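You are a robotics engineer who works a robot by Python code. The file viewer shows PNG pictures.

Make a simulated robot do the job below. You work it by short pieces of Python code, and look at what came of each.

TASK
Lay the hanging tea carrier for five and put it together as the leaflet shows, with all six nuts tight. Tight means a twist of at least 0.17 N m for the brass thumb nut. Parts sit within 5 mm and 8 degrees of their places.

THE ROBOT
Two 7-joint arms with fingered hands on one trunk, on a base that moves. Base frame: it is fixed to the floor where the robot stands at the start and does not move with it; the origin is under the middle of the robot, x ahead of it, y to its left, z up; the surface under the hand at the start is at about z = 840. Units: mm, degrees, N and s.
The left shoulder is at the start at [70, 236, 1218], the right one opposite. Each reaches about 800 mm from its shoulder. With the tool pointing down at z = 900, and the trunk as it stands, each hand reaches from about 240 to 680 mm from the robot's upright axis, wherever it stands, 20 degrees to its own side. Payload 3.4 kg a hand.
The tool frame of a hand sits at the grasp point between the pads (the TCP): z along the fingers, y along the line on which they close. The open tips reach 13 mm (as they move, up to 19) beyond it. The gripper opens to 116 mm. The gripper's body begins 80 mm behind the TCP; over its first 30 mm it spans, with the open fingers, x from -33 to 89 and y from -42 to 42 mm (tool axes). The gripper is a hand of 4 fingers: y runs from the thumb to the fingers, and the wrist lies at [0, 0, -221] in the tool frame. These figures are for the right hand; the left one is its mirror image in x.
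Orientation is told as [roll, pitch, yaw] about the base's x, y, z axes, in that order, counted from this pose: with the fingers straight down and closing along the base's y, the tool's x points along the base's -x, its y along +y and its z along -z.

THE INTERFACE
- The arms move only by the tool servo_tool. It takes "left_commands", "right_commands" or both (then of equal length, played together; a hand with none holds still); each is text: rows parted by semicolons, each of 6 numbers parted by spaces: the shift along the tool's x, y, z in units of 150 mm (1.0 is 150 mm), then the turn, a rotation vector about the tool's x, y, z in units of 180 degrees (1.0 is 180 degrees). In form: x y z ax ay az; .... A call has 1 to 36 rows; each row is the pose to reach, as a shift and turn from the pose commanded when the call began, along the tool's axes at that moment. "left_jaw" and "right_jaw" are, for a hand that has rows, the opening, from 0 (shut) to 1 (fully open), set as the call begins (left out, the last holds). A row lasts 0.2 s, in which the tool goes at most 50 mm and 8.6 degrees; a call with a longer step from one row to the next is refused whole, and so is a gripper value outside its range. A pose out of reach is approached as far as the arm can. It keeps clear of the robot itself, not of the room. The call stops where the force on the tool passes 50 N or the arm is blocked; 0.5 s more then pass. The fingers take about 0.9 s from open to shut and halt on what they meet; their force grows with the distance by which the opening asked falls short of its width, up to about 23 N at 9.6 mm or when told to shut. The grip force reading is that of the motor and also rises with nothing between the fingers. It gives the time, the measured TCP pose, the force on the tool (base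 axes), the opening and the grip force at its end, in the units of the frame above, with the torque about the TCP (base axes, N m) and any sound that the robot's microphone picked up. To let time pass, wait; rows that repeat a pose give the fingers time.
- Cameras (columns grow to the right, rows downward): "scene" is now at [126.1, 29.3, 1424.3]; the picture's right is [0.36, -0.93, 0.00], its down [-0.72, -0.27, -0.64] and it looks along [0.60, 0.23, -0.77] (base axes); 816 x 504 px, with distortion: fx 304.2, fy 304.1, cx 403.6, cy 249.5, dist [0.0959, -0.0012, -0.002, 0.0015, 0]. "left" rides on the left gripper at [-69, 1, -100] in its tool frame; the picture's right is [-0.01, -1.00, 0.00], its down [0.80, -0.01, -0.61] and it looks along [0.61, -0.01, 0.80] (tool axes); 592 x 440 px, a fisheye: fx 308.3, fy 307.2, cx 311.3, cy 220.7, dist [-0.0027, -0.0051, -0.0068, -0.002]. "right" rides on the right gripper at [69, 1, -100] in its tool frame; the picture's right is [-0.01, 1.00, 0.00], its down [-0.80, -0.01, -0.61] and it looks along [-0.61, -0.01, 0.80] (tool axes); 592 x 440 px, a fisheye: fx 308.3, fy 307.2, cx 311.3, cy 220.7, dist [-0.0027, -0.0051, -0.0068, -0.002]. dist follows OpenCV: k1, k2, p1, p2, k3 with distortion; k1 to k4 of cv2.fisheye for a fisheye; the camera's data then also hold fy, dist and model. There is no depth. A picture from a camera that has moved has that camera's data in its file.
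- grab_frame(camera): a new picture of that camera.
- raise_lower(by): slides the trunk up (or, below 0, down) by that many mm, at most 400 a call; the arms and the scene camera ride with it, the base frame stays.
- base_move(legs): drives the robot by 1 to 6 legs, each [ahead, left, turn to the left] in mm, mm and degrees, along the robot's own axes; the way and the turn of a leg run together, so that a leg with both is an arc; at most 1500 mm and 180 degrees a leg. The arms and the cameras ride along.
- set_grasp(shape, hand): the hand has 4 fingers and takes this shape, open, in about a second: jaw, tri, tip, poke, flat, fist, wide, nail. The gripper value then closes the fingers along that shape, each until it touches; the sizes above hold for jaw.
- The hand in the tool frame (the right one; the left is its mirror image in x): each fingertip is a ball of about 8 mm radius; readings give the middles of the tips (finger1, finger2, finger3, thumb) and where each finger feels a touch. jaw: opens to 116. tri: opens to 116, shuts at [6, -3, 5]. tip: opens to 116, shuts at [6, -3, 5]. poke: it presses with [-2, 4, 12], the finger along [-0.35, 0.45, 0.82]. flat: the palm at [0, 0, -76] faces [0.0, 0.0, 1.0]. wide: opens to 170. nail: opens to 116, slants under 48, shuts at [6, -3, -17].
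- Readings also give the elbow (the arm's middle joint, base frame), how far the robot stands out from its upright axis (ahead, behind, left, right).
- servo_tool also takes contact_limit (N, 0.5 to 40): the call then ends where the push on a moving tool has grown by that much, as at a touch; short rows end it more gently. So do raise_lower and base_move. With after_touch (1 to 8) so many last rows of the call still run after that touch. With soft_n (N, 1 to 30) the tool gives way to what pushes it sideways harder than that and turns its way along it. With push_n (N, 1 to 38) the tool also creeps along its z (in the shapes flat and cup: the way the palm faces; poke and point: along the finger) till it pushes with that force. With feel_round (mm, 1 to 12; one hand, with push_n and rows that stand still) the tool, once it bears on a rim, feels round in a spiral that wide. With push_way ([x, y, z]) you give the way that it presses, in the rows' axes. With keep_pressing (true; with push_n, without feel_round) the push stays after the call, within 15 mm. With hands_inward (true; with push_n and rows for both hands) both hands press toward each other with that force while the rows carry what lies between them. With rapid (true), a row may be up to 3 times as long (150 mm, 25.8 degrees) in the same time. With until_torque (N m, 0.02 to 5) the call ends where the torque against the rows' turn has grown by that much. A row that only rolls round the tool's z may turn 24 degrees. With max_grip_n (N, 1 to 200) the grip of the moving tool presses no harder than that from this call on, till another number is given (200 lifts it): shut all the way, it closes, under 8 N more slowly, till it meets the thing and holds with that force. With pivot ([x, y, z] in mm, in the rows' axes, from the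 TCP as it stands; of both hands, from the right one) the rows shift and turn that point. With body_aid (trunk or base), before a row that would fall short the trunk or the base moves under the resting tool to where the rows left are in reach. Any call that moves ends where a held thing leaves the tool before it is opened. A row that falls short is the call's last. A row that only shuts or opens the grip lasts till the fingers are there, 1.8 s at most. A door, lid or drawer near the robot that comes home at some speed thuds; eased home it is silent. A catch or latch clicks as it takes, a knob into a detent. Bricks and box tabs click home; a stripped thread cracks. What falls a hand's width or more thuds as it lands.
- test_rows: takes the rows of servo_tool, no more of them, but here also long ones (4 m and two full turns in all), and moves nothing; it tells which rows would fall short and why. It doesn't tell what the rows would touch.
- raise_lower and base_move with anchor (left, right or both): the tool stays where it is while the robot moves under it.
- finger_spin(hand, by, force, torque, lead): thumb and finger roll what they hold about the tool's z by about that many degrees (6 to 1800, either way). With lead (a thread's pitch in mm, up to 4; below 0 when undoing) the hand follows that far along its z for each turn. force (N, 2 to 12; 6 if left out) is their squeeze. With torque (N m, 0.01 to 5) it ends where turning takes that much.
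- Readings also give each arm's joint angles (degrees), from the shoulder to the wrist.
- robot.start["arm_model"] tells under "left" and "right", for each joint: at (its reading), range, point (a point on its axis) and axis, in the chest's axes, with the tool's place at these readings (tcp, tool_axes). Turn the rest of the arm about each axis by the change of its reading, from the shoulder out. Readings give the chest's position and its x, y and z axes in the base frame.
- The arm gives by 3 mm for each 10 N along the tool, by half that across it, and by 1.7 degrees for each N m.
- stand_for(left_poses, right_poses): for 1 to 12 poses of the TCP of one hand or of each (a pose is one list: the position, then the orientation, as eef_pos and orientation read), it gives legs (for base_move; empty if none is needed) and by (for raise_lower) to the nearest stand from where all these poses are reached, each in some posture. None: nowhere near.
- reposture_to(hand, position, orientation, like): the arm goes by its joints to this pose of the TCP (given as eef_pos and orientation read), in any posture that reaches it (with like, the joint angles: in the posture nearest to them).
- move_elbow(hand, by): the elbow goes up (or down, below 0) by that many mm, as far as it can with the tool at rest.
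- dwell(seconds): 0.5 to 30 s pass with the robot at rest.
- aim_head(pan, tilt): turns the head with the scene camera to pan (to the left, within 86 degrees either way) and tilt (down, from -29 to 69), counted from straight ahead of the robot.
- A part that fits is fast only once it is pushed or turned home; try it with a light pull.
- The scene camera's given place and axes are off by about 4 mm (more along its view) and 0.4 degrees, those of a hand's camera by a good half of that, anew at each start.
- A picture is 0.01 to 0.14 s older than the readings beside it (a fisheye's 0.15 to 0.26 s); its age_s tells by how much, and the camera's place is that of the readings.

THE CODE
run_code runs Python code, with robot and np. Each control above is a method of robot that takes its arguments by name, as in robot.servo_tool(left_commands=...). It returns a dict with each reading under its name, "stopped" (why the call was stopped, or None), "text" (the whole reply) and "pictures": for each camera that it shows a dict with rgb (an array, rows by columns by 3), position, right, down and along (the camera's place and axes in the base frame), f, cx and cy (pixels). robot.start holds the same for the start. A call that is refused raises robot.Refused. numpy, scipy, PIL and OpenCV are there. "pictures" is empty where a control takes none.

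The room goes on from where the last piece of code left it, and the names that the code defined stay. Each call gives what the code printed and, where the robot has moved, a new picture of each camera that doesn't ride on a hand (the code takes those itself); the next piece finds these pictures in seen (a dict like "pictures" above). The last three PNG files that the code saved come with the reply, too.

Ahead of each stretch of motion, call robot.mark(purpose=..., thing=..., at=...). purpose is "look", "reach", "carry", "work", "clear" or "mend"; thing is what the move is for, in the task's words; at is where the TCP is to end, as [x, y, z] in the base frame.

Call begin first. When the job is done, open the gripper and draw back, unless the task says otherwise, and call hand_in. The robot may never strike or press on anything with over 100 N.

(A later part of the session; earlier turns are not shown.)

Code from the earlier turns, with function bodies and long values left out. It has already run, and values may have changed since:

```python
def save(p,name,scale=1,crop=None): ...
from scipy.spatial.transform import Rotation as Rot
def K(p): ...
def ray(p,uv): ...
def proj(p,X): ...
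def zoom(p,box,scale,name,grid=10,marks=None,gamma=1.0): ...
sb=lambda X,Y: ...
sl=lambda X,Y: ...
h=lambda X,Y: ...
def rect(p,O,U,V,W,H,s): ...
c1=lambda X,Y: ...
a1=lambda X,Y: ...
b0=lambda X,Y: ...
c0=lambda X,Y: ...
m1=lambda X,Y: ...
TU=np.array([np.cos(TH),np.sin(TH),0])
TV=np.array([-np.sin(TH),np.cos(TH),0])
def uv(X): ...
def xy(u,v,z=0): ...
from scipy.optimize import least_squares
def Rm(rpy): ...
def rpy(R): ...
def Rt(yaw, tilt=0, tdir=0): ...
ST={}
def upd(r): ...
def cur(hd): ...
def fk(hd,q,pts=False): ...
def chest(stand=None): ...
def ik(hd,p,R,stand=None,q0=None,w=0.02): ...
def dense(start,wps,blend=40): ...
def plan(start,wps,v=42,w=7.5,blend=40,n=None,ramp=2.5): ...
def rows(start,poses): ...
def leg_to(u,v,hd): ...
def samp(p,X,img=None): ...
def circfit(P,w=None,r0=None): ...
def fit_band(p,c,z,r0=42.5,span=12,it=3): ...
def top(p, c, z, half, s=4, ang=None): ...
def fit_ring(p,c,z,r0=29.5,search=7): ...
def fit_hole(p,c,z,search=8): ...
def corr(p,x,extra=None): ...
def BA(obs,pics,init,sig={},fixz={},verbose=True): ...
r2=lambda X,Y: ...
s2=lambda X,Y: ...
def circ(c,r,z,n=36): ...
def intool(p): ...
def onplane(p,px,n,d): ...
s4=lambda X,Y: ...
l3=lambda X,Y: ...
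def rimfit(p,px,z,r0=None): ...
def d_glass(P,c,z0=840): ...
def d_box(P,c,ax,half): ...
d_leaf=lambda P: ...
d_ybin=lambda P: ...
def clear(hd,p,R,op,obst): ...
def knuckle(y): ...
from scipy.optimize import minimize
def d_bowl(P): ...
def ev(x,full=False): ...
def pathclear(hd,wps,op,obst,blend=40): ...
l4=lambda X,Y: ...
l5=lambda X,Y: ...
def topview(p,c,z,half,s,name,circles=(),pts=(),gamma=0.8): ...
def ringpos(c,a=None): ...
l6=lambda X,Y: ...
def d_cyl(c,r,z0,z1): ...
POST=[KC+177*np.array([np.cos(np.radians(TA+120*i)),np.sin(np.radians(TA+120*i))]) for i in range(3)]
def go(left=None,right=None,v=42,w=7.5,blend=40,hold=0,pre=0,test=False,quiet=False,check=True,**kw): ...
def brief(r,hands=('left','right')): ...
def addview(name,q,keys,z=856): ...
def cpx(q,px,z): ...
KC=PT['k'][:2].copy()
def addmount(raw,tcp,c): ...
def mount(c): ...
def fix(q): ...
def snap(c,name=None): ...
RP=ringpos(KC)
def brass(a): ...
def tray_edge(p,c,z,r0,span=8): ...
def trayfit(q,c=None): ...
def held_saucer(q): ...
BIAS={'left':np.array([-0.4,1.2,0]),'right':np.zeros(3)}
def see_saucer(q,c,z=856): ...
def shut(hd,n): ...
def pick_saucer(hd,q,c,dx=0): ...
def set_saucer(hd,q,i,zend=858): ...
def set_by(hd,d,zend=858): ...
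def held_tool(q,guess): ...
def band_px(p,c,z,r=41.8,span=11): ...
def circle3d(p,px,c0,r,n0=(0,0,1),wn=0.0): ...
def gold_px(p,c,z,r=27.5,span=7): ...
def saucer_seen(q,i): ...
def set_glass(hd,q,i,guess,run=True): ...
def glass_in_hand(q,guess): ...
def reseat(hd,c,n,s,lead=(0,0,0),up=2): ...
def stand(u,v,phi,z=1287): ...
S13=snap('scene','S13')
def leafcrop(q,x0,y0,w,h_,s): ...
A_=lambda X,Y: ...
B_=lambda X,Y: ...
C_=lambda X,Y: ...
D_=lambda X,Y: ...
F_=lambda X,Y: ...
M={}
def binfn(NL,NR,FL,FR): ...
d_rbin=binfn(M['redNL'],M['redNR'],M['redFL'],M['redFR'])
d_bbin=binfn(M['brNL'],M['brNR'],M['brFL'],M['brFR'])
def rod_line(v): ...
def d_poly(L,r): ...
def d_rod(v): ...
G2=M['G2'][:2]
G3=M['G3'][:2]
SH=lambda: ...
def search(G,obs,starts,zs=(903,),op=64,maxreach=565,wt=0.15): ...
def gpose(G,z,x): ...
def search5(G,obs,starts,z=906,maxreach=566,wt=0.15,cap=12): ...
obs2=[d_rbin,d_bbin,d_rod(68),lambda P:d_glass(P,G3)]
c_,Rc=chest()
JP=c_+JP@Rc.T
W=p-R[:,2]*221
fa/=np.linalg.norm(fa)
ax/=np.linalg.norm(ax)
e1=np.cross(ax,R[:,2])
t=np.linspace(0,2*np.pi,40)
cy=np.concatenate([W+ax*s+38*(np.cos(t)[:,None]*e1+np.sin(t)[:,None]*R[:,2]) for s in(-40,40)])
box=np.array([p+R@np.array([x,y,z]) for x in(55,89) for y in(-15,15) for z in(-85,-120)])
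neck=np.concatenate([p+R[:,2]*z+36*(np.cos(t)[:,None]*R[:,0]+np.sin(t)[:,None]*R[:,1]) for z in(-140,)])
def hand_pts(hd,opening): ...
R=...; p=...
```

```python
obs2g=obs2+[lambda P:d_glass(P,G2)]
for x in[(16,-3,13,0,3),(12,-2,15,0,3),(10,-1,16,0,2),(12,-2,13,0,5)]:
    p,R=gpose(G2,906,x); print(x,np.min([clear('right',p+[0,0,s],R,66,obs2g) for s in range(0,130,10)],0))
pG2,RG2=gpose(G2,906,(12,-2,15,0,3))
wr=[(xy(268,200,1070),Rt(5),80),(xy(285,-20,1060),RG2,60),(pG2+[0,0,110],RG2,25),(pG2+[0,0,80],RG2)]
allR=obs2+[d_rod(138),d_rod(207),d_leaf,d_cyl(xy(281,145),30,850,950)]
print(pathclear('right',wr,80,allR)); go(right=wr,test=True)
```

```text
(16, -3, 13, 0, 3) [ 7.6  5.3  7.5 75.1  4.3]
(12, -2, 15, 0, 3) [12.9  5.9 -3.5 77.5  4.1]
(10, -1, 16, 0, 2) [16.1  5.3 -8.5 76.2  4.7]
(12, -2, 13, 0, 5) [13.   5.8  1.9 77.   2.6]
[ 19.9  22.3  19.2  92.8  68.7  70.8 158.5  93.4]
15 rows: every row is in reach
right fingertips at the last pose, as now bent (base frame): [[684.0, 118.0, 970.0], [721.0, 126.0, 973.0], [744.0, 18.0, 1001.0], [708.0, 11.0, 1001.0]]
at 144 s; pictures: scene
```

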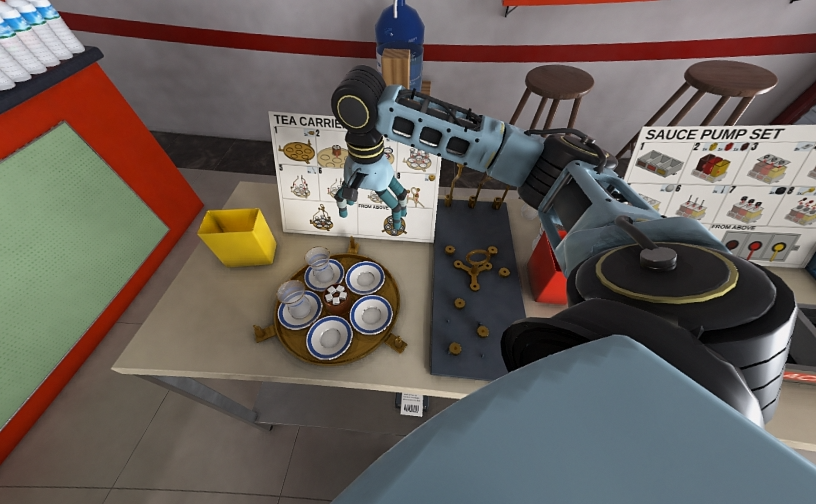

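```python
GR1=np.array([560.,-88]); RG=Rt(-15)
wr=[(xy(255,60,1050),Rt(-8),80),(np.r_[GR1,1030],RG,45),(np.r_[GR1,962],RG)]
allR=[d_rbin,d_bbin,d_rod(68),d_rod(138),d_rod(207),d_leaf,d_cyl(xy(281,145),30,850,950)]
print(pathclear('right',wr,76,allR+[lambda P:d_glass(P,GR1)]))
robot.mark(purpose='reach',thing='third tea glass',at=[*GR1,901])
r=go(right=wr,right_jaw=72/116); print(r['right_elbow'])
R12=snap('right','R12'); save(R12,'a.png',2)
c,n,e,k=glass_in_hand(R12,np.r_[GR1,926]); print(c,np.round(n,3).tolist(),e,k)
```

```text
[ 39.  127.8  80.9  75.5  71.4 158.8  86.1  30.1]
right pos [558.1, -86.0, 963.5] rpy [0.0, 0.0, -15.2] F [-0.1, 0.0, -0.3] T [-0.02, -0.01, -0.02] w 71.5 gf 0.0 q [61, 139, -107, 105, 106, -51, -65]
  t 148.4 chest z 1288.4 []
[317.5, -98.8, 1371.3]
[559.7 -86.4 926.7] [-0.79, 0.23, 0.569] 0.06 75
at 148 s; pictures: scene, a.png
```

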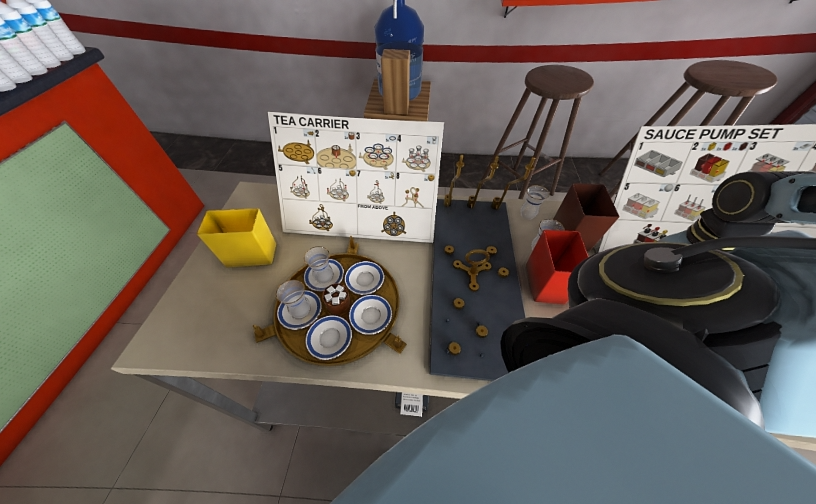

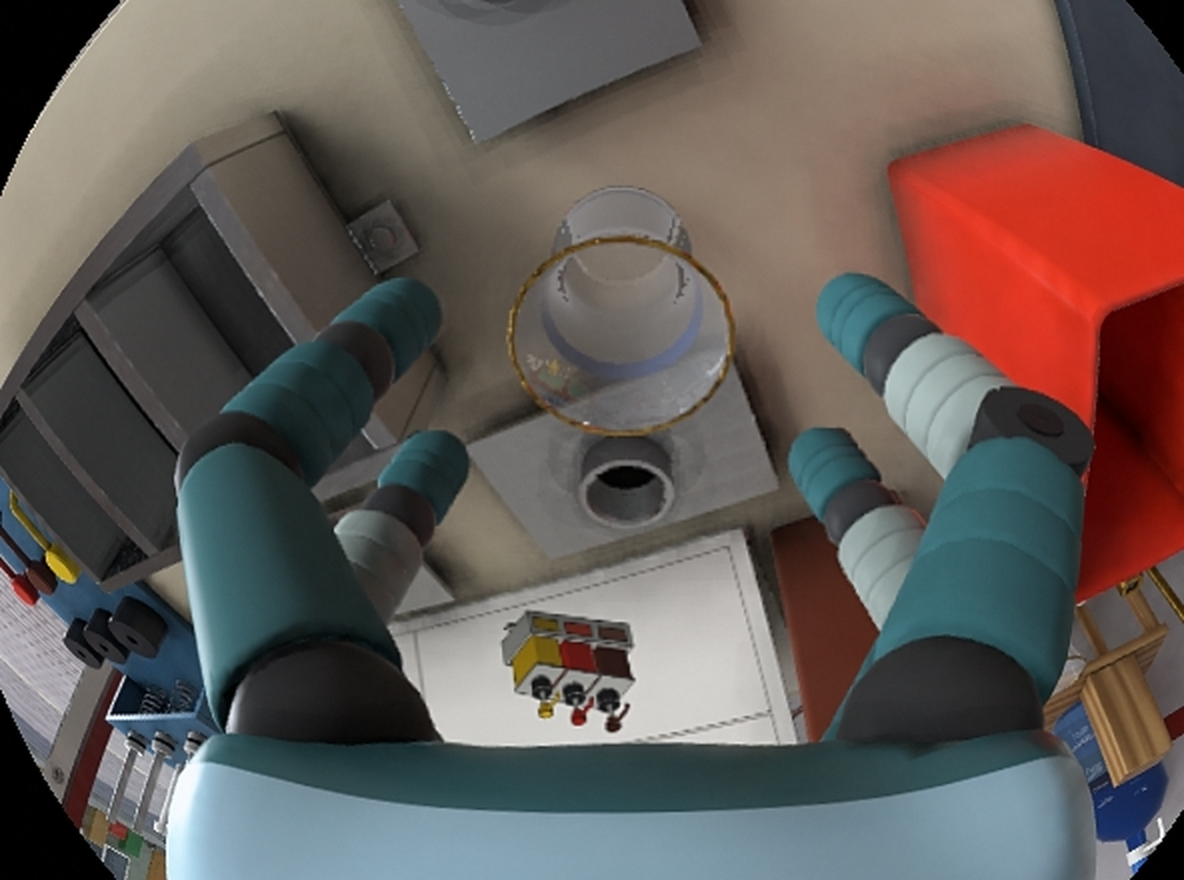

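```python
def circle3d(p,px,c0,r,n0=(0,0,1),wn=0.0):
    D=ray(p,px); o=np.array(p['position'],float); x=np.r_[c0,0,0]
    def nn(x): n=np.array(n0,float)+np.array([x[3],x[4],0]); return n/np.linalg.norm(n)
    for w_ in (200,20,wn):
        def f(x):
            n=nn(x); t=((x[:3]-o)@n)/(D@n); return np.r_[np.linalg.norm(o+D*t[:,None]-x[:3],axis=1)-r,w_*x[3:]]
        s=least_squares(f,x,loss='soft_l1' if w_<100 else 'linear',f_scale=0.3,x_scale=[1,1,1,.02,.02]); x=s.x
    return x[:3],nn(x),np.median(abs(s.fun))
BIAS['right']=np.array([0.3,1.7,0])
c,n,e,k=glass_in_hand(R12,np.r_[GR1,926]); print(c,np.round(n,3).tolist(),e,k)
p,R=cur('right'); tg=np.r_[c[:2],c[2]-26]-R@BIAS['right']
r=go(right=[(tg+[0,0,30],RG,10),(tg,RG)],v=20)
r=upd(robot.servo_tool(right_commands='0 0 0 0 0 0; 0 0 0 0 0 0',right_jaw=0.0,max_grip_n=9)); brief(r,['right']); print(r['right_fingertips'])
R13=snap('right','R13'); save(R13,'a.png',2)
c,n,e,k=glass_in_hand(R13,np.r_[GR1,926]); print(c,np.round(n,3).tolist(),e,k)
```

```text
[563.2 -87.4 928.6] [-0.001, -0.004, 1.0] 0.06 75
right pos [565.0, -89.8, 901.0] rpy [0.0, 0.0, -15.1] F [-0.3, -0.1, 0.5] T [0.02, 0.01, 0.0] w 71.5 gf 0.2 q [66, 130, -118, 97, 104, -43, -65]
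  t 149.9 chest z 1288.4 []
right pos [565.1, -89.7, 900.7] rpy [0.0, 0.0, -15.1] F [-0.7, 0.6, 0.3] T [-0.02, 0.03, 0.0] w 22.9 gf 6.2 q [66, 130, -118, 97, 104, -43, -65]
  t 152.4 chest z 1288.3 ['right_touch: [[15.2, 12.7, 3.0], [-13.9, 16.0, 3.0], [-15.7, -14.0, 3.0], [14.9, -13.1, 3.3]]']
[[18.5, 17.3, 4.4], [-18.9, 19.7, 3.4], [-19.0, -18.4, 4.5], [18.8, -17.9, 3.3]]
[565.6 -87.8 928. ] [0.006, 0.011, 1.0] 0.07 74
at 152 s; pictures: scene, a.png
```

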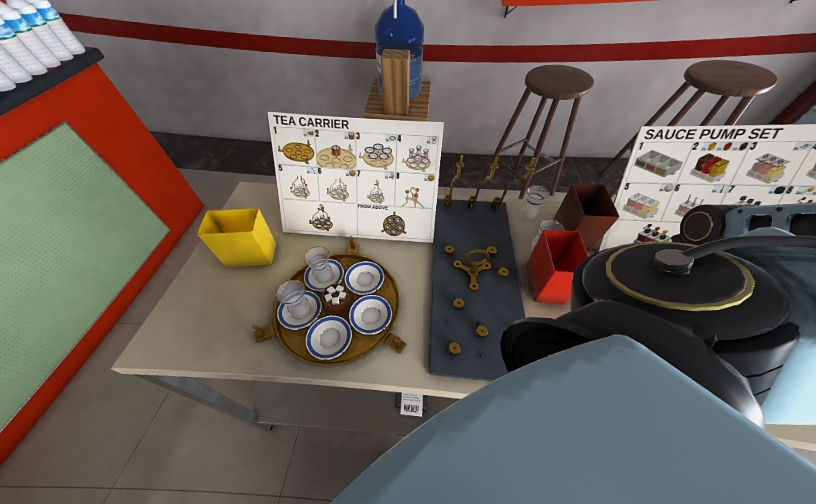

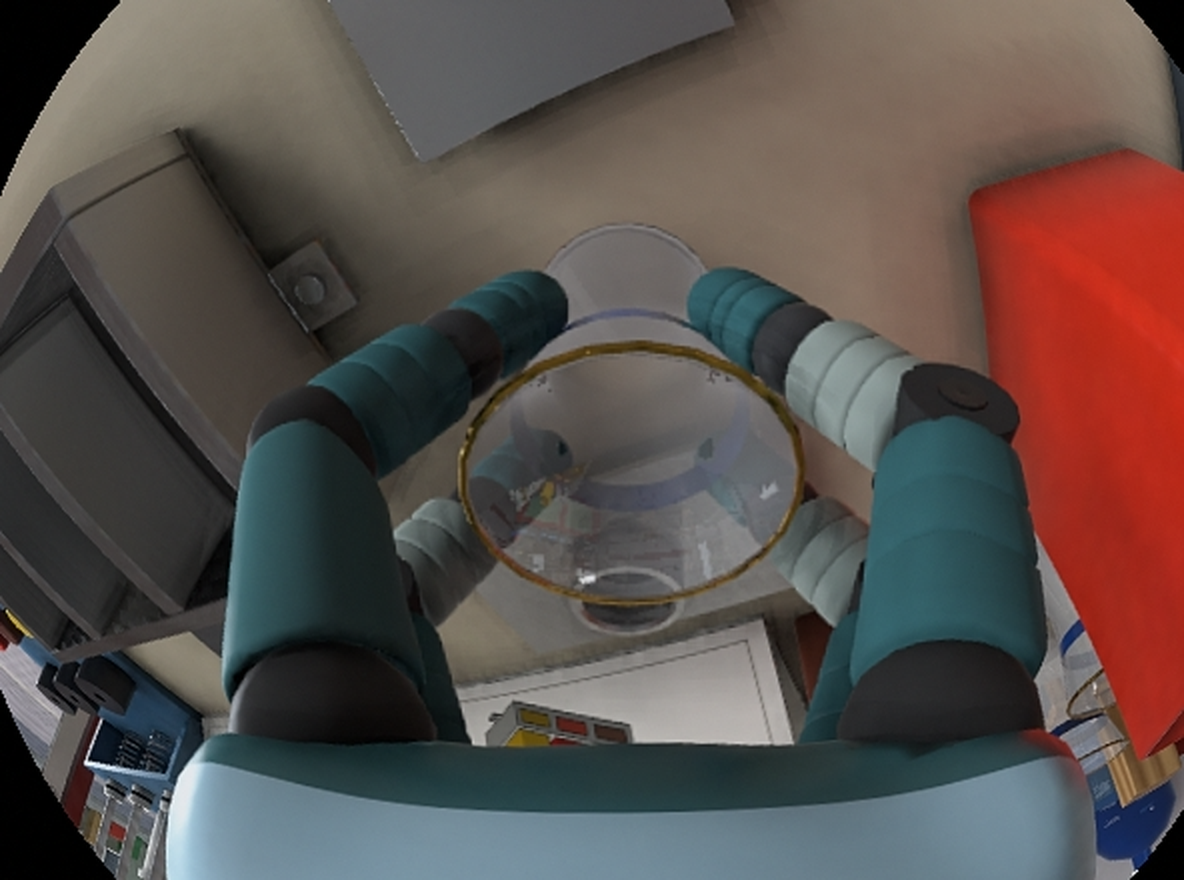

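```python
p,R=cur('right'); off=c-p; Rp=Rt(20); offp=Rp@R.T@off
hov=np.r_[RP[0],936+25]-offp
wl=[(p+[0,0,165],R,60),(xy(255,110,1062),Rt(0),110),(hov+[0,-20,85],Rp,45),(hov+[0,0,30],Rp,15),(hov,Rp)]
envT=[d_cyl(KC,29,840,898)]+[d_cyl(q,7,840,897) for q in POST]+[lambda P:d_glass(P,RP[3],850),lambda P:d_glass(P,RP[4],850)]
ps,rs=dense(cur('right'),wl); foot=ps+[0,0,-40]; print(pathclear('right',wl,24,allR+envT),'glass',[round(f(foot).min()-28) for f in allR+envT])
robot.mark(purpose='carry',thing='third tea glass',at=list(hov-[0,0,25]))
r=go(right=wl,v=38)
R14=snap('right','R14'); save(R14,'a.png',2)
set_glass('right',R14,0,cur('right')[0]+offp,run=False)
```

```text
[ 42.1 121.6  94.5  98.1 111.8 219.6  91.4  39.3 225.3 115.7 110.2 105.4  31.6] glass [24, 137, 121, 129, 146, 203, 42, 28, 225, 121, 81, 107, 47]
Traceback (most recent call last):
  File "code79", line 8, in <module>
    r=go(right=wl,v=38)
  File "code32", line 17, in go
    if 'every row is in reach' not in t['text']: raise RuntimeError(t['text'])
                                                 ^^^^^^^^^^^^^^^^^^^^^^^^^^^^^
RuntimeError: right hand would fall short: row 6 (row 6: joint 2 at its end (1 is at the shoulder); short by 13.0 mm and 1.0 degrees; another posture of the arm reaches the last pose; with body_aid the robot looks for a place from which the rows are in reach)
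right fingertips at the last pose, as now bent (base frame): [[320.0, 521.0, 930.0], [355.0, 536.0, 930.0], [368.0, 500.0, 930.0], [332.0, 489.0, 930.0]]
at 152 s; pictures: scene
```

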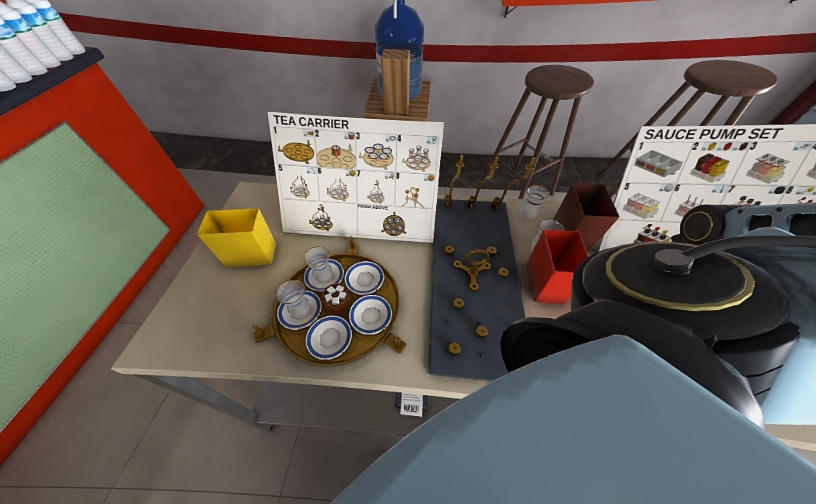

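```python
wl=[(p+[3,0,40],R,20),(xy(268,-150,1068),R,60),(xy(272,110,1062),Rt(0),110),(hov+[0,-20,85],Rp,45),(hov+[0,0,30],Rp,15),(hov,Rp)]
ps,rs=dense(cur('right'),wl); foot=ps+[0,0,-40]; print(pathclear('right',wl,24,allR+envT),'glass',[round(f(foot).min()-28) for f in allR+envT])
r=go(right=wl,v=38)
R14=snap('right','R14'); save(R14,'a.png',2)
set_glass('right',R14,0,cur('right')[0]+offp,run=False)
```

```text
[ 42.  109.6  66.3  76.5  94.9 208.   89.6  39.5 225.4 115.9 110.4 105.4  31.7] glass [25, 99, 98, 111, 132, 192, 38, 28, 223, 121, 83, 107, 47]
right pos [344.5, 512.2, 934.1] rpy [-0.1, 0.1, 20.0] F [-0.5, -0.2, -1.5] T [-0.01, 0.0, -0.02] w 22.0 gf 9.0 q [55, 34, -75, 107, 61, -93, 12]
  t 158.8 chest z 1288.3 ['right_touch: [[15.7, 12.2, 3.0], [-15.2, 14.8, 2.6], [-14.8, -14.7, 3.3], [14.5, -12.2, 2.4]]']
rim [344.5 513.8 963.1] n [0.001, 0.001, 1.0] 0.05 81 foot [344.4 513.7 877.1] saucer [345.3 514.4]
new rpy [-0.1  0.1 20. ] tcp at seat [345.4 512.8 907. ]
at 159 s; pictures: scene, a.png
```

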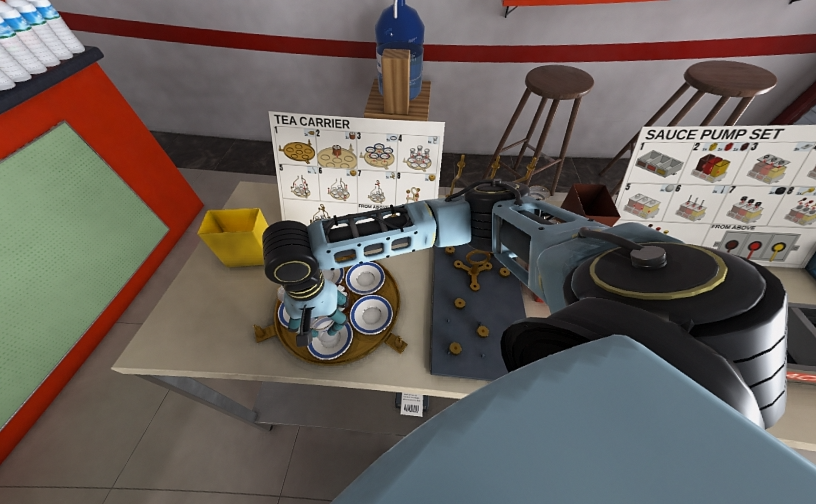

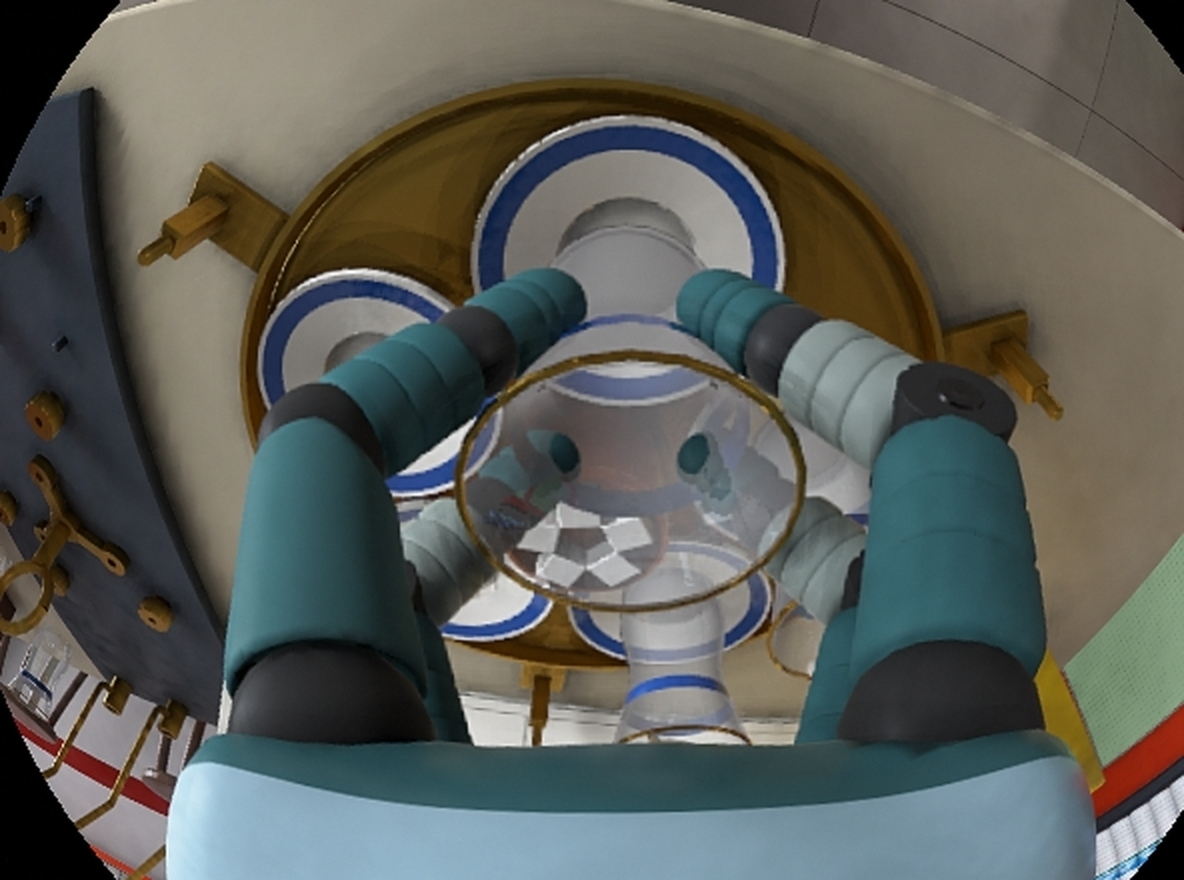

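```python
r=set_glass('right',R14,0,cur('right')[0]+offp)
R15=snap('right','R15'); c,n,e,k=glass_in_hand(R15,cur('right')[0]+[0,1,28]); foot=c-86*n; s=saucer_seen(R15,0); print(np.round(n,3).tolist(),'foot',foot,'saucer',s)
assert r['stopped'] and foot[2]<853 and np.linalg.norm(foot[:2]-s)<3
envT.append(lambda P:d_glass(P,RP[0],850))
pG2,RG2=gpose(G2,906,(15,-3,13,0,3.5))
p,R=cur('right')
wr=[(p+[0,0,100],R,45),(xy(255,220,1055),Rt(18),100),(xy(290,-25,1055),RG2,55),(pG2+[0,-3,115],RG2,22),(pG2+[0,0,80],RG2)]
print(pathclear('right',wr,68,allR+envT))
robot.mark(purpose='reach',thing='fourth tea glass (after letting go of the third)',at=list(pG2))
r=go(right=wr,pre=3,right_jaw=67/116); print(r['right_elbow'])
R16=snap('right','R16'); S14=snap('scene','S14')
c,n,e,k=glass_in_hand(R16,np.r_[G2,926]); print(c,np.round(n,3).tolist(),e,k)
def edges(*P,n=20): return np.concatenate([np.linspace(a,b,n) for a,b in zip(P[:-1],P[1:])])
mk=np.r_[edges(M['redNL'],M['redFL'],M['redFR'],M['redNR']),edges(M['brNR'],M['brNL'],M['brFL']),circ(G2,28,926)]
zoom(R16,(0,0,592,440),2.5,'a.png',grid=40,marks=proj(R16,mk)); zoom(S14,(440,100,640,300),5,'b.png')
```

```text
rim [344.5 513.8 963.1] n [0.001, 0.001, 1.0] 0.05 81 foot [344.4 513.7 877.1] saucer [345.3 514.4]
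new rpy [-0.1  0.1 20. ] tcp at seat [345.4 512.8 907. ]
right pos [346.1, 513.1, 908.7] rpy [-0.2, 0.1, 20.0] F [-0.9, -0.2, 0.1] T [-0.03, -0.01, 0.0] w 21.5 gf 8.8 q [53, 33, -76, 104, 59, -90, 11]
  t 160.9 chest z 1286.9 ['right_touch: [[15.1, 11.7, 2.1], [-14.8, 15.5, 2.0], [-15.0, -14.3, 2.8], [15.7, -12.1, 1.8]]', "stopped in row 7 (right hand): the force on the tool changed by as much as was asked; the commanded pose now lies on the row's line, as far along as the tool got"]
[-0.007, -0.001, 1.0] foot [346.6 514.8 852.1] saucer [346.7 515.9]
[ 18.   21.7  22.1  70.9  82.9 188.4  86.6  34.5 210.   95.6  88.5 101.1  20.8   7.3]
right pos [714.2, 70.3, 990.2] rpy [-12.9, -2.7, 15.9] F [-0.1, -0.7, -0.1] T [-0.01, 0.0, 0.02] w 66.8 gf 0.0 q [46, 107, -74, 93, 88, -67, -62]
  t 167.9 chest z 1289.0 []
[454.7, -35.3, 1332.3]
[712.6  67.3 928.8] [-0.004, 0.009, 1.0] 0.09 73
at 168 s; pictures: scene, a.png, b.png
```

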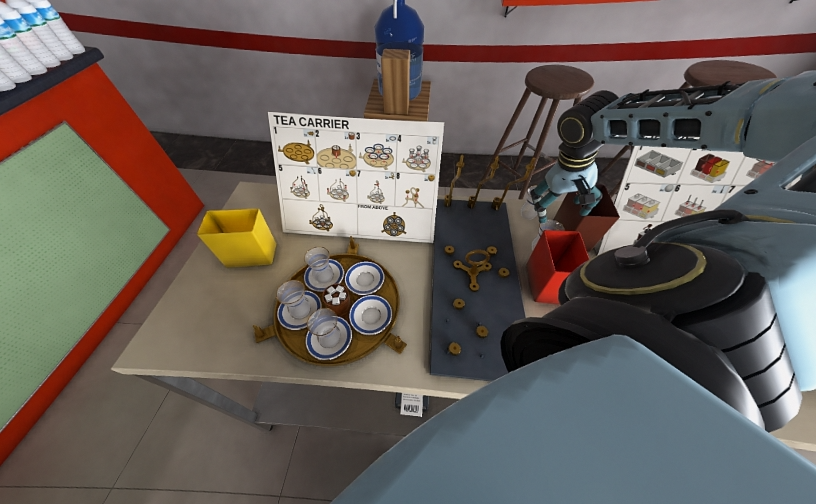

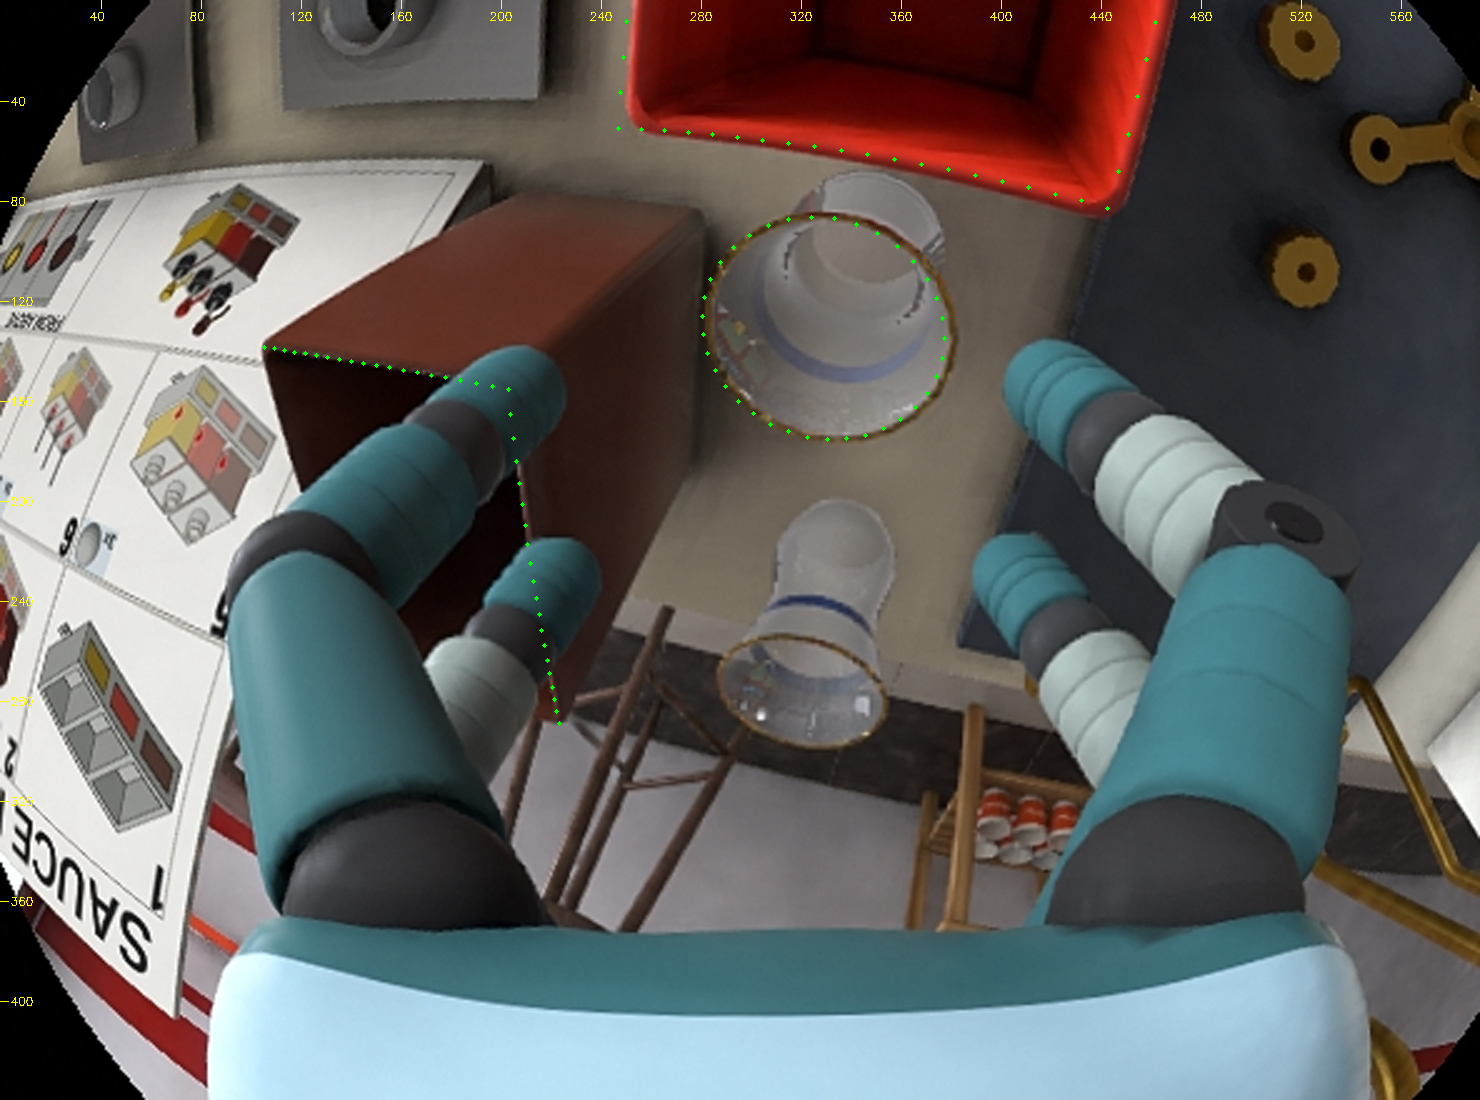

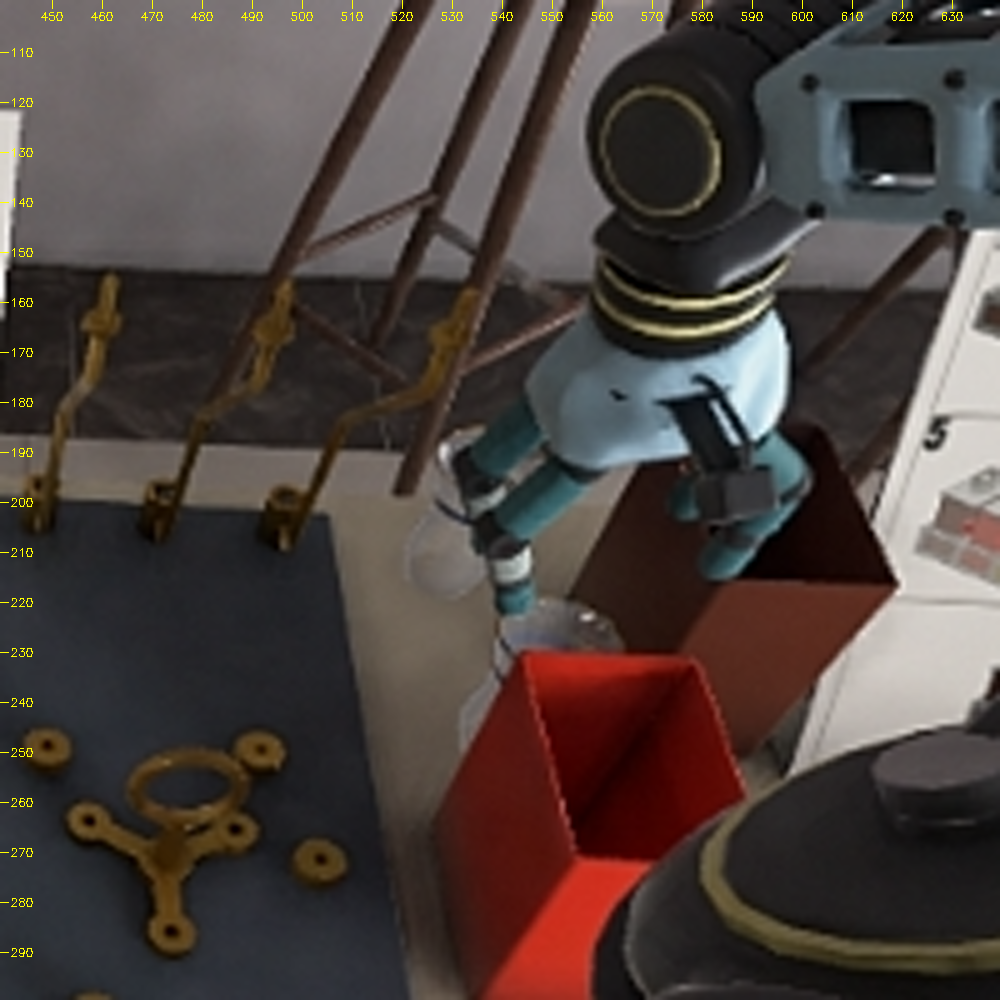

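```python
t=pG2+np.array([-0.5,0.3,1.0])
r=go(right=[(t+[0,0,45],RG2,10),(t,RG2)],v=15,contact_limit=4)
if not r['stopped']:
    r=upd(robot.servo_tool(right_commands='0 0 0 0 0 0; 0 0 0 0 0 0',right_jaw=0.0,max_grip_n=9)); brief(r,['right']); print(r['right_fingertips'])
R17=snap('right','R17'); save(R17,'a.png',2)
c,n,e,k=glass_in_hand(R17,np.r_[G2,926]); print(c,np.round(n,3).tolist(),e,k)
```

```text
right pos [713.4, 69.1, 909.8] rpy [-13.0, -3.2, 15.3] F [0.2, -0.1, -0.2] T [-0.03, -0.03, 0.01] w 66.8 gf 0.0 q [42, 99, -80, 87, 85, -56, -58]
  t 171.9 chest z 1289.0 []
right pos [713.5, 69.4, 909.5] rpy [-12.9, -3.2, 15.4] F [0.0, -0.2, 0.5] T [0.03, 0.01, -0.02] w 27.6 gf 9.4 q [42, 99, -80, 87, 85, -56, -58]
  t 173.7 chest z 1288.9 ['right_touch: [[16.4, 16.6, 5.2], [-15.4, 17.4, 5.1], [-16.1, -17.7, 2.0], [14.8, -18.9, 2.9]]']
[[19.7, 21.5, 4.9], [-19.0, 24.1, 5.5], [-18.2, -22.8, 4.8], [17.8, -22.2, 5.2]]
[712.8  72.4 928.4] [-0.009, 0.065, 0.998] 0.05 45
at 174 s; pictures: scene, a.png
```

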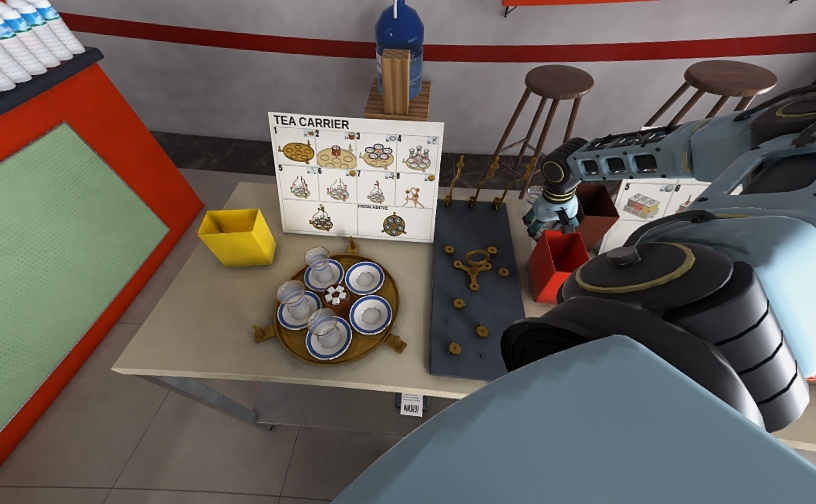

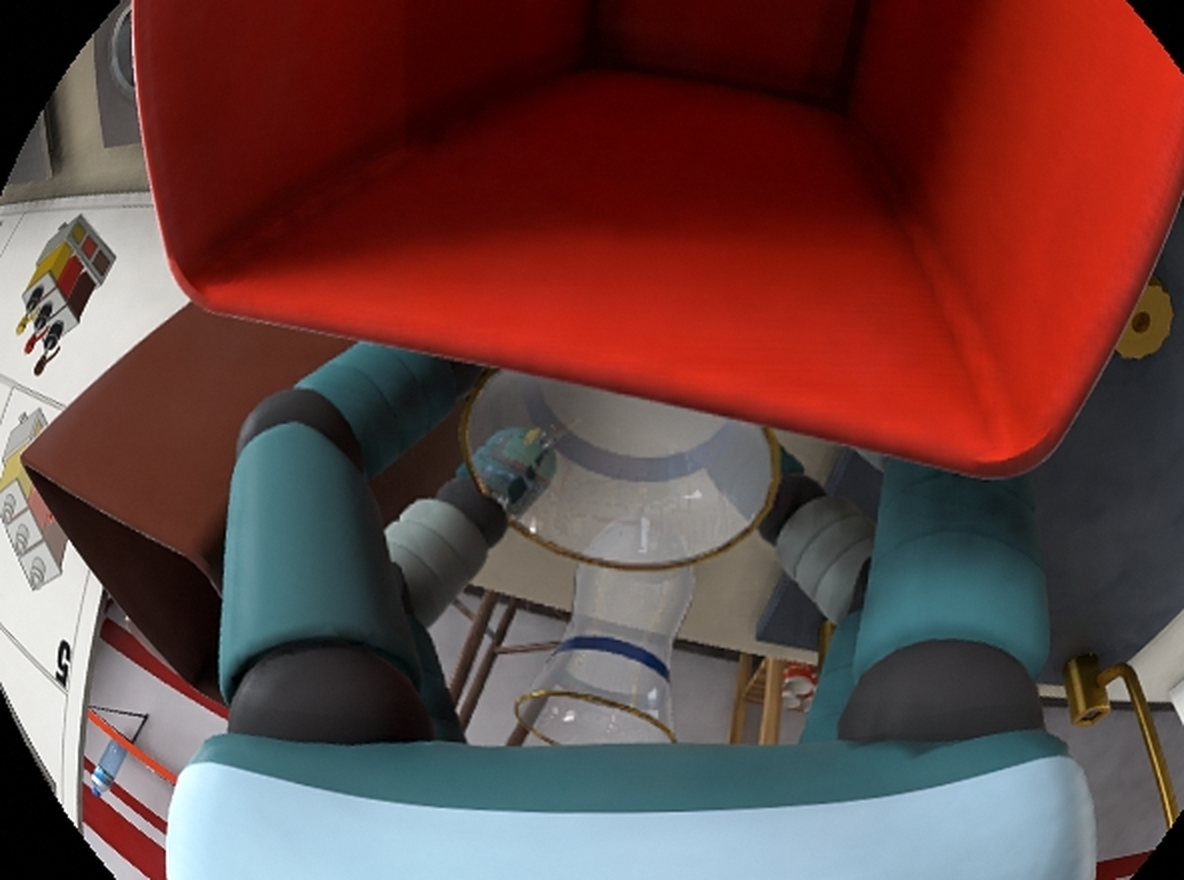

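```python
p,R=cur('right'); Rp=Rt(20); hov=np.r_[RP[2],942]
wr=[(p+[0,-1,90],R,20),(p+[-4,-3,165],Rm([-6,-1,15]),30),(xy(270,-10,1072),Rm([-3,0,15]),55),(xy(262,230,1065),Rp,70),(hov+[0,-15,85],Rp,45),(hov+[0,0,25],Rp,12),(hov,Rp)]
ps,rs=dense(cur('right'),wr); foot=ps+rs.as_matrix()[:,:,2]*46; print(pathclear('right',wr,28,allR+envT),'glass',[round(f(foot).min()-26) for f in allR+envT])
robot.mark(purpose='carry',thing='fourth tea glass',at=list(hov-[0,0,25]))
r=go(right=wr,v=36)
R18=snap('right','R18'); save(R18,'a.png',2)
set_glass('right',R18,2,cur('right')[0]+[0,1,21],run=False)
```

```text
[  8.6  10.6   7.2  70.7  78.  133.  102.1  40.1  88.9 208.3 154.5  34.1  84.4  95.9] glass [26, 19, 84, 101, 105, 115, 45, 30, 85, 227, 157, 48, 109, 109]
right pos [504.3, 489.4, 942.1] rpy [-0.3, 0.0, 20.2] F [0.9, 0.5, -1.5] T [0.01, 0.04, -0.05] w 26.1 gf 9.4 q [53, 47, -64, 96, 66, -90, -14]
  t 180.1 chest z 1286.4 ['right_touch: [[15.6, 14.0, 3.6], [-15.2, 19.0, 2.2], [-15.7, -17.3, 1.8], [13.8, -15.4, 2.8]]']
rim [505.7 489.8 964.2] n [0.081, -0.05, 0.995] 0.1 69 foot [498.7 494.1 878.6] saucer [506.6 489. ]
new rpy [-4.6 -3.3 20.3] tcp at seat [507.  487.5 913.9]
at 180 s; pictures: scene, a.png
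```

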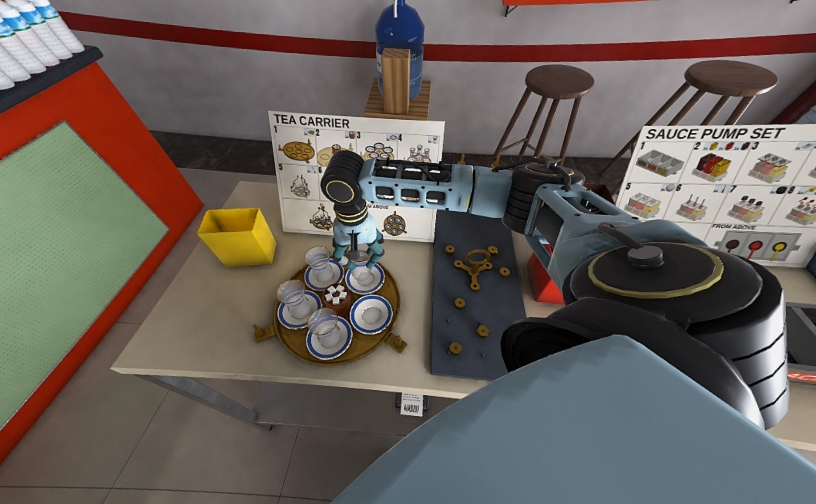

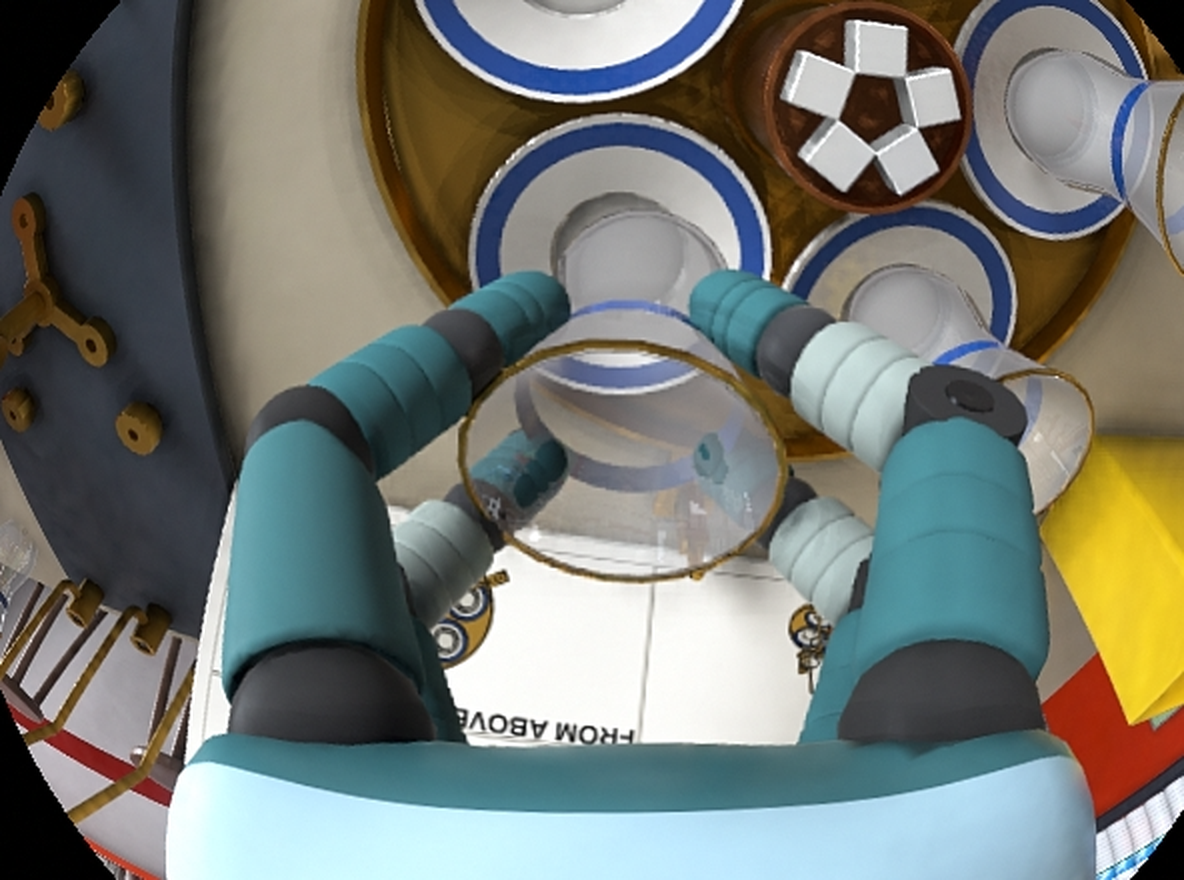

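```python
r=set_glass('right',R18,2,cur('right')[0]+[0,1,21])
R19=snap('right','R19'); c,n,e,k=glass_in_hand(R19,cur('right')[0]+[0,1,22]); foot=c-86*n; s=saucer_seen(R19,2); print(np.round(n,3).tolist(),'foot',foot,'saucer',s); save(R19,'a.png',2)
c3,n3,e,k=glass_in_hand(R16,np.r_[G3,926]); print('G3',c3,n3,e,k, rimfit(R16,gold_px(R16,G3,926),926.5))
```

```text
rim [505.7 489.8 964.2] n [0.081, -0.05, 0.995] 0.1 69 foot [498.7 494.1 878.6] saucer [506.6 489. ]
new rpy [-4.6 -3.3 20.3] tcp at seat [507.  487.5 913.9]
right pos [506.9, 487.2, 915.4] rpy [-4.3, -3.4, 20.3] F [-0.3, 0.1, -0.7] T [0.0, 0.01, -0.04] w 25.8 gf 8.8 q [53, 44, -67, 93, 60, -90, -12]
  t 182.3 chest z 1286.3 ['right_touch: [[16.1, 14.1, 2.8], [-14.9, 19.1, 2.7], [-16.2, -16.6, 1.9], [13.5, -16.4, 3.5]]', "stopped in row 7 (right hand): the force on the tool changed by as much as was asked; the commanded pose now lies on the row's line, as far along as the tool got"]
[-0.002, -0.001, 1.0] foot [506.6 488.7 852.6] saucer [506.9 487.9]
G3 [838.2  93.8 926.8] [-0.  0.  1.] 0.0 2 (array([836.8,  86.5,  26.8]), np.float64(0.0))
at 182 s; pictures: scene, a.png
```

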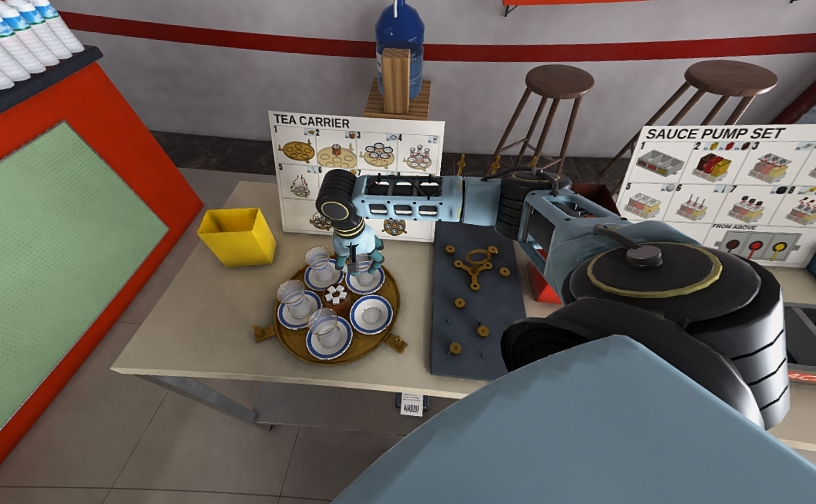

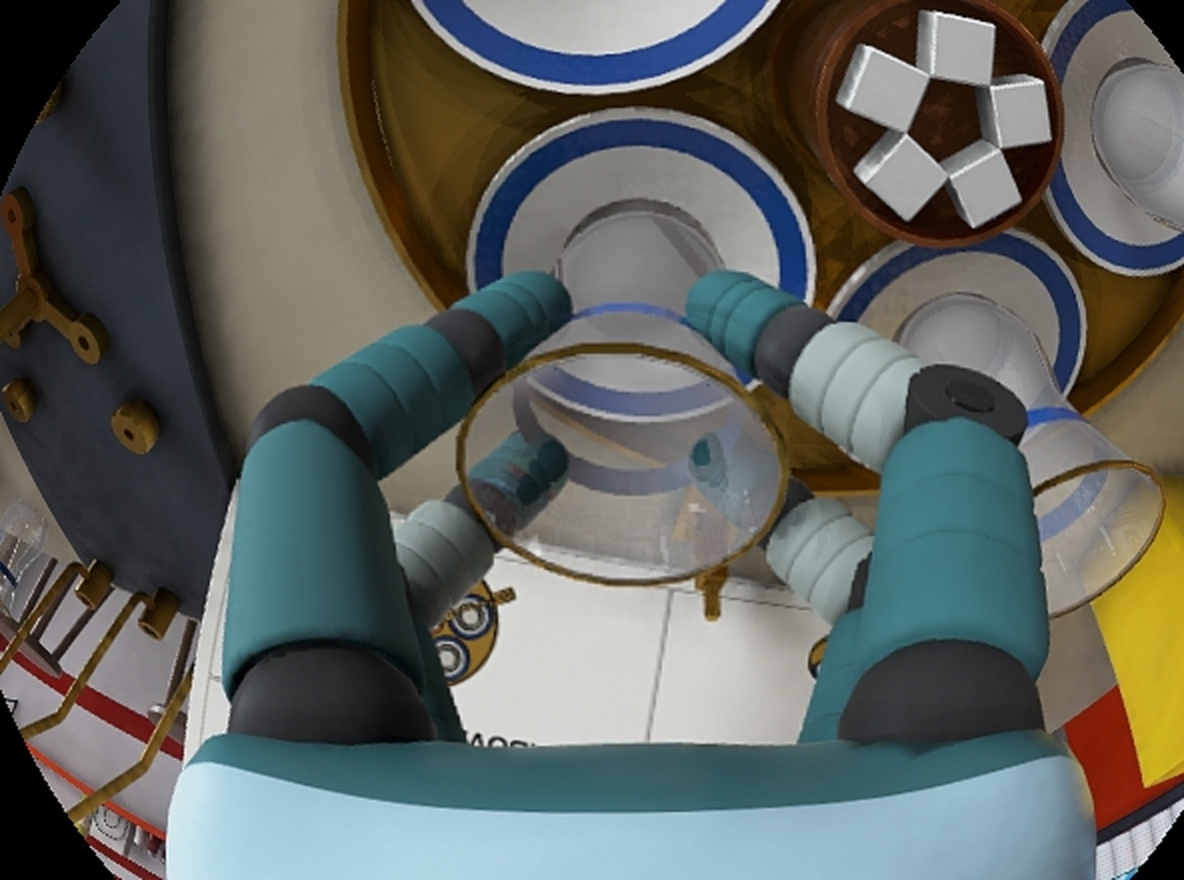

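```python
envT.append(lambda P:d_glass(P,RP[2],850))
for x in[(-97,0,-9,0,0),(-105,2,-9,0,0),(-110,3,-9,0,0),(-105,0,-10,0,0)]:
    t,R=gpose(G3,898,x); print(x,np.min([clear('right',t+[0,0,s],R,66,[d_bbin,d_rod(68),lambda P:d_glass(P,G3)]) for s in range(0,130,10)],0),round(np.linalg.norm(t-R[:,2]*221-SH())),ik('right',t,R)[0].round())
pG3,RG3=gpose(G3,898,(-107,2,-10,0,0))
p,R=cur('right')
wr=[(p+[0,0,100],R,45),(xy(262,220,1060),Rt(-25),90),(xy(300,-40,1075),Rt(-85),70),(pG3+[-25,-8,150],RG3,45),(pG3+[-5,0,62],RG3)]
print(pathclear('right',wr,68,allR+envT+[lambda P:d_glass(P,G3)])); go(right=wr,pre=3,test=True)
```

```text
(-97, 0, -9, 0, 0) [22.8 27.4  8.3] 571 [ 40.  70. -49.  32.  85. -65.  18.]
(-105, 2, -9, 0, 0) [22.7 36.5  7.9] 570 [ 39.  70. -49.  33.  86. -64.  26.]
(-110, 3, -9, 0, 0) [23.5 35.1  7.7] 569 [ 39.  71. -49.  34.  87. -63.  31.]
(-105, 0, -10, 0, 0) [26.4 33.2  7.9] 568 [ 39.  71. -51.  35.  84. -64.  29.]
[ 76.7  35.   26.9  35.3  46.7 116.8  93.1  10.4  81.1 190.6 145.2  11.3  65.9  83.4   7.3  26. ]
26 rows: every row is in reach
right fingertips at the last pose, as now bent (base frame): [[855.0, 108.0, 966.0], [847.0, 71.0, 965.0], [807.0, 83.0, 958.0], [821.0, 118.0, 959.0]]
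at 182 s; pictures: scene
```

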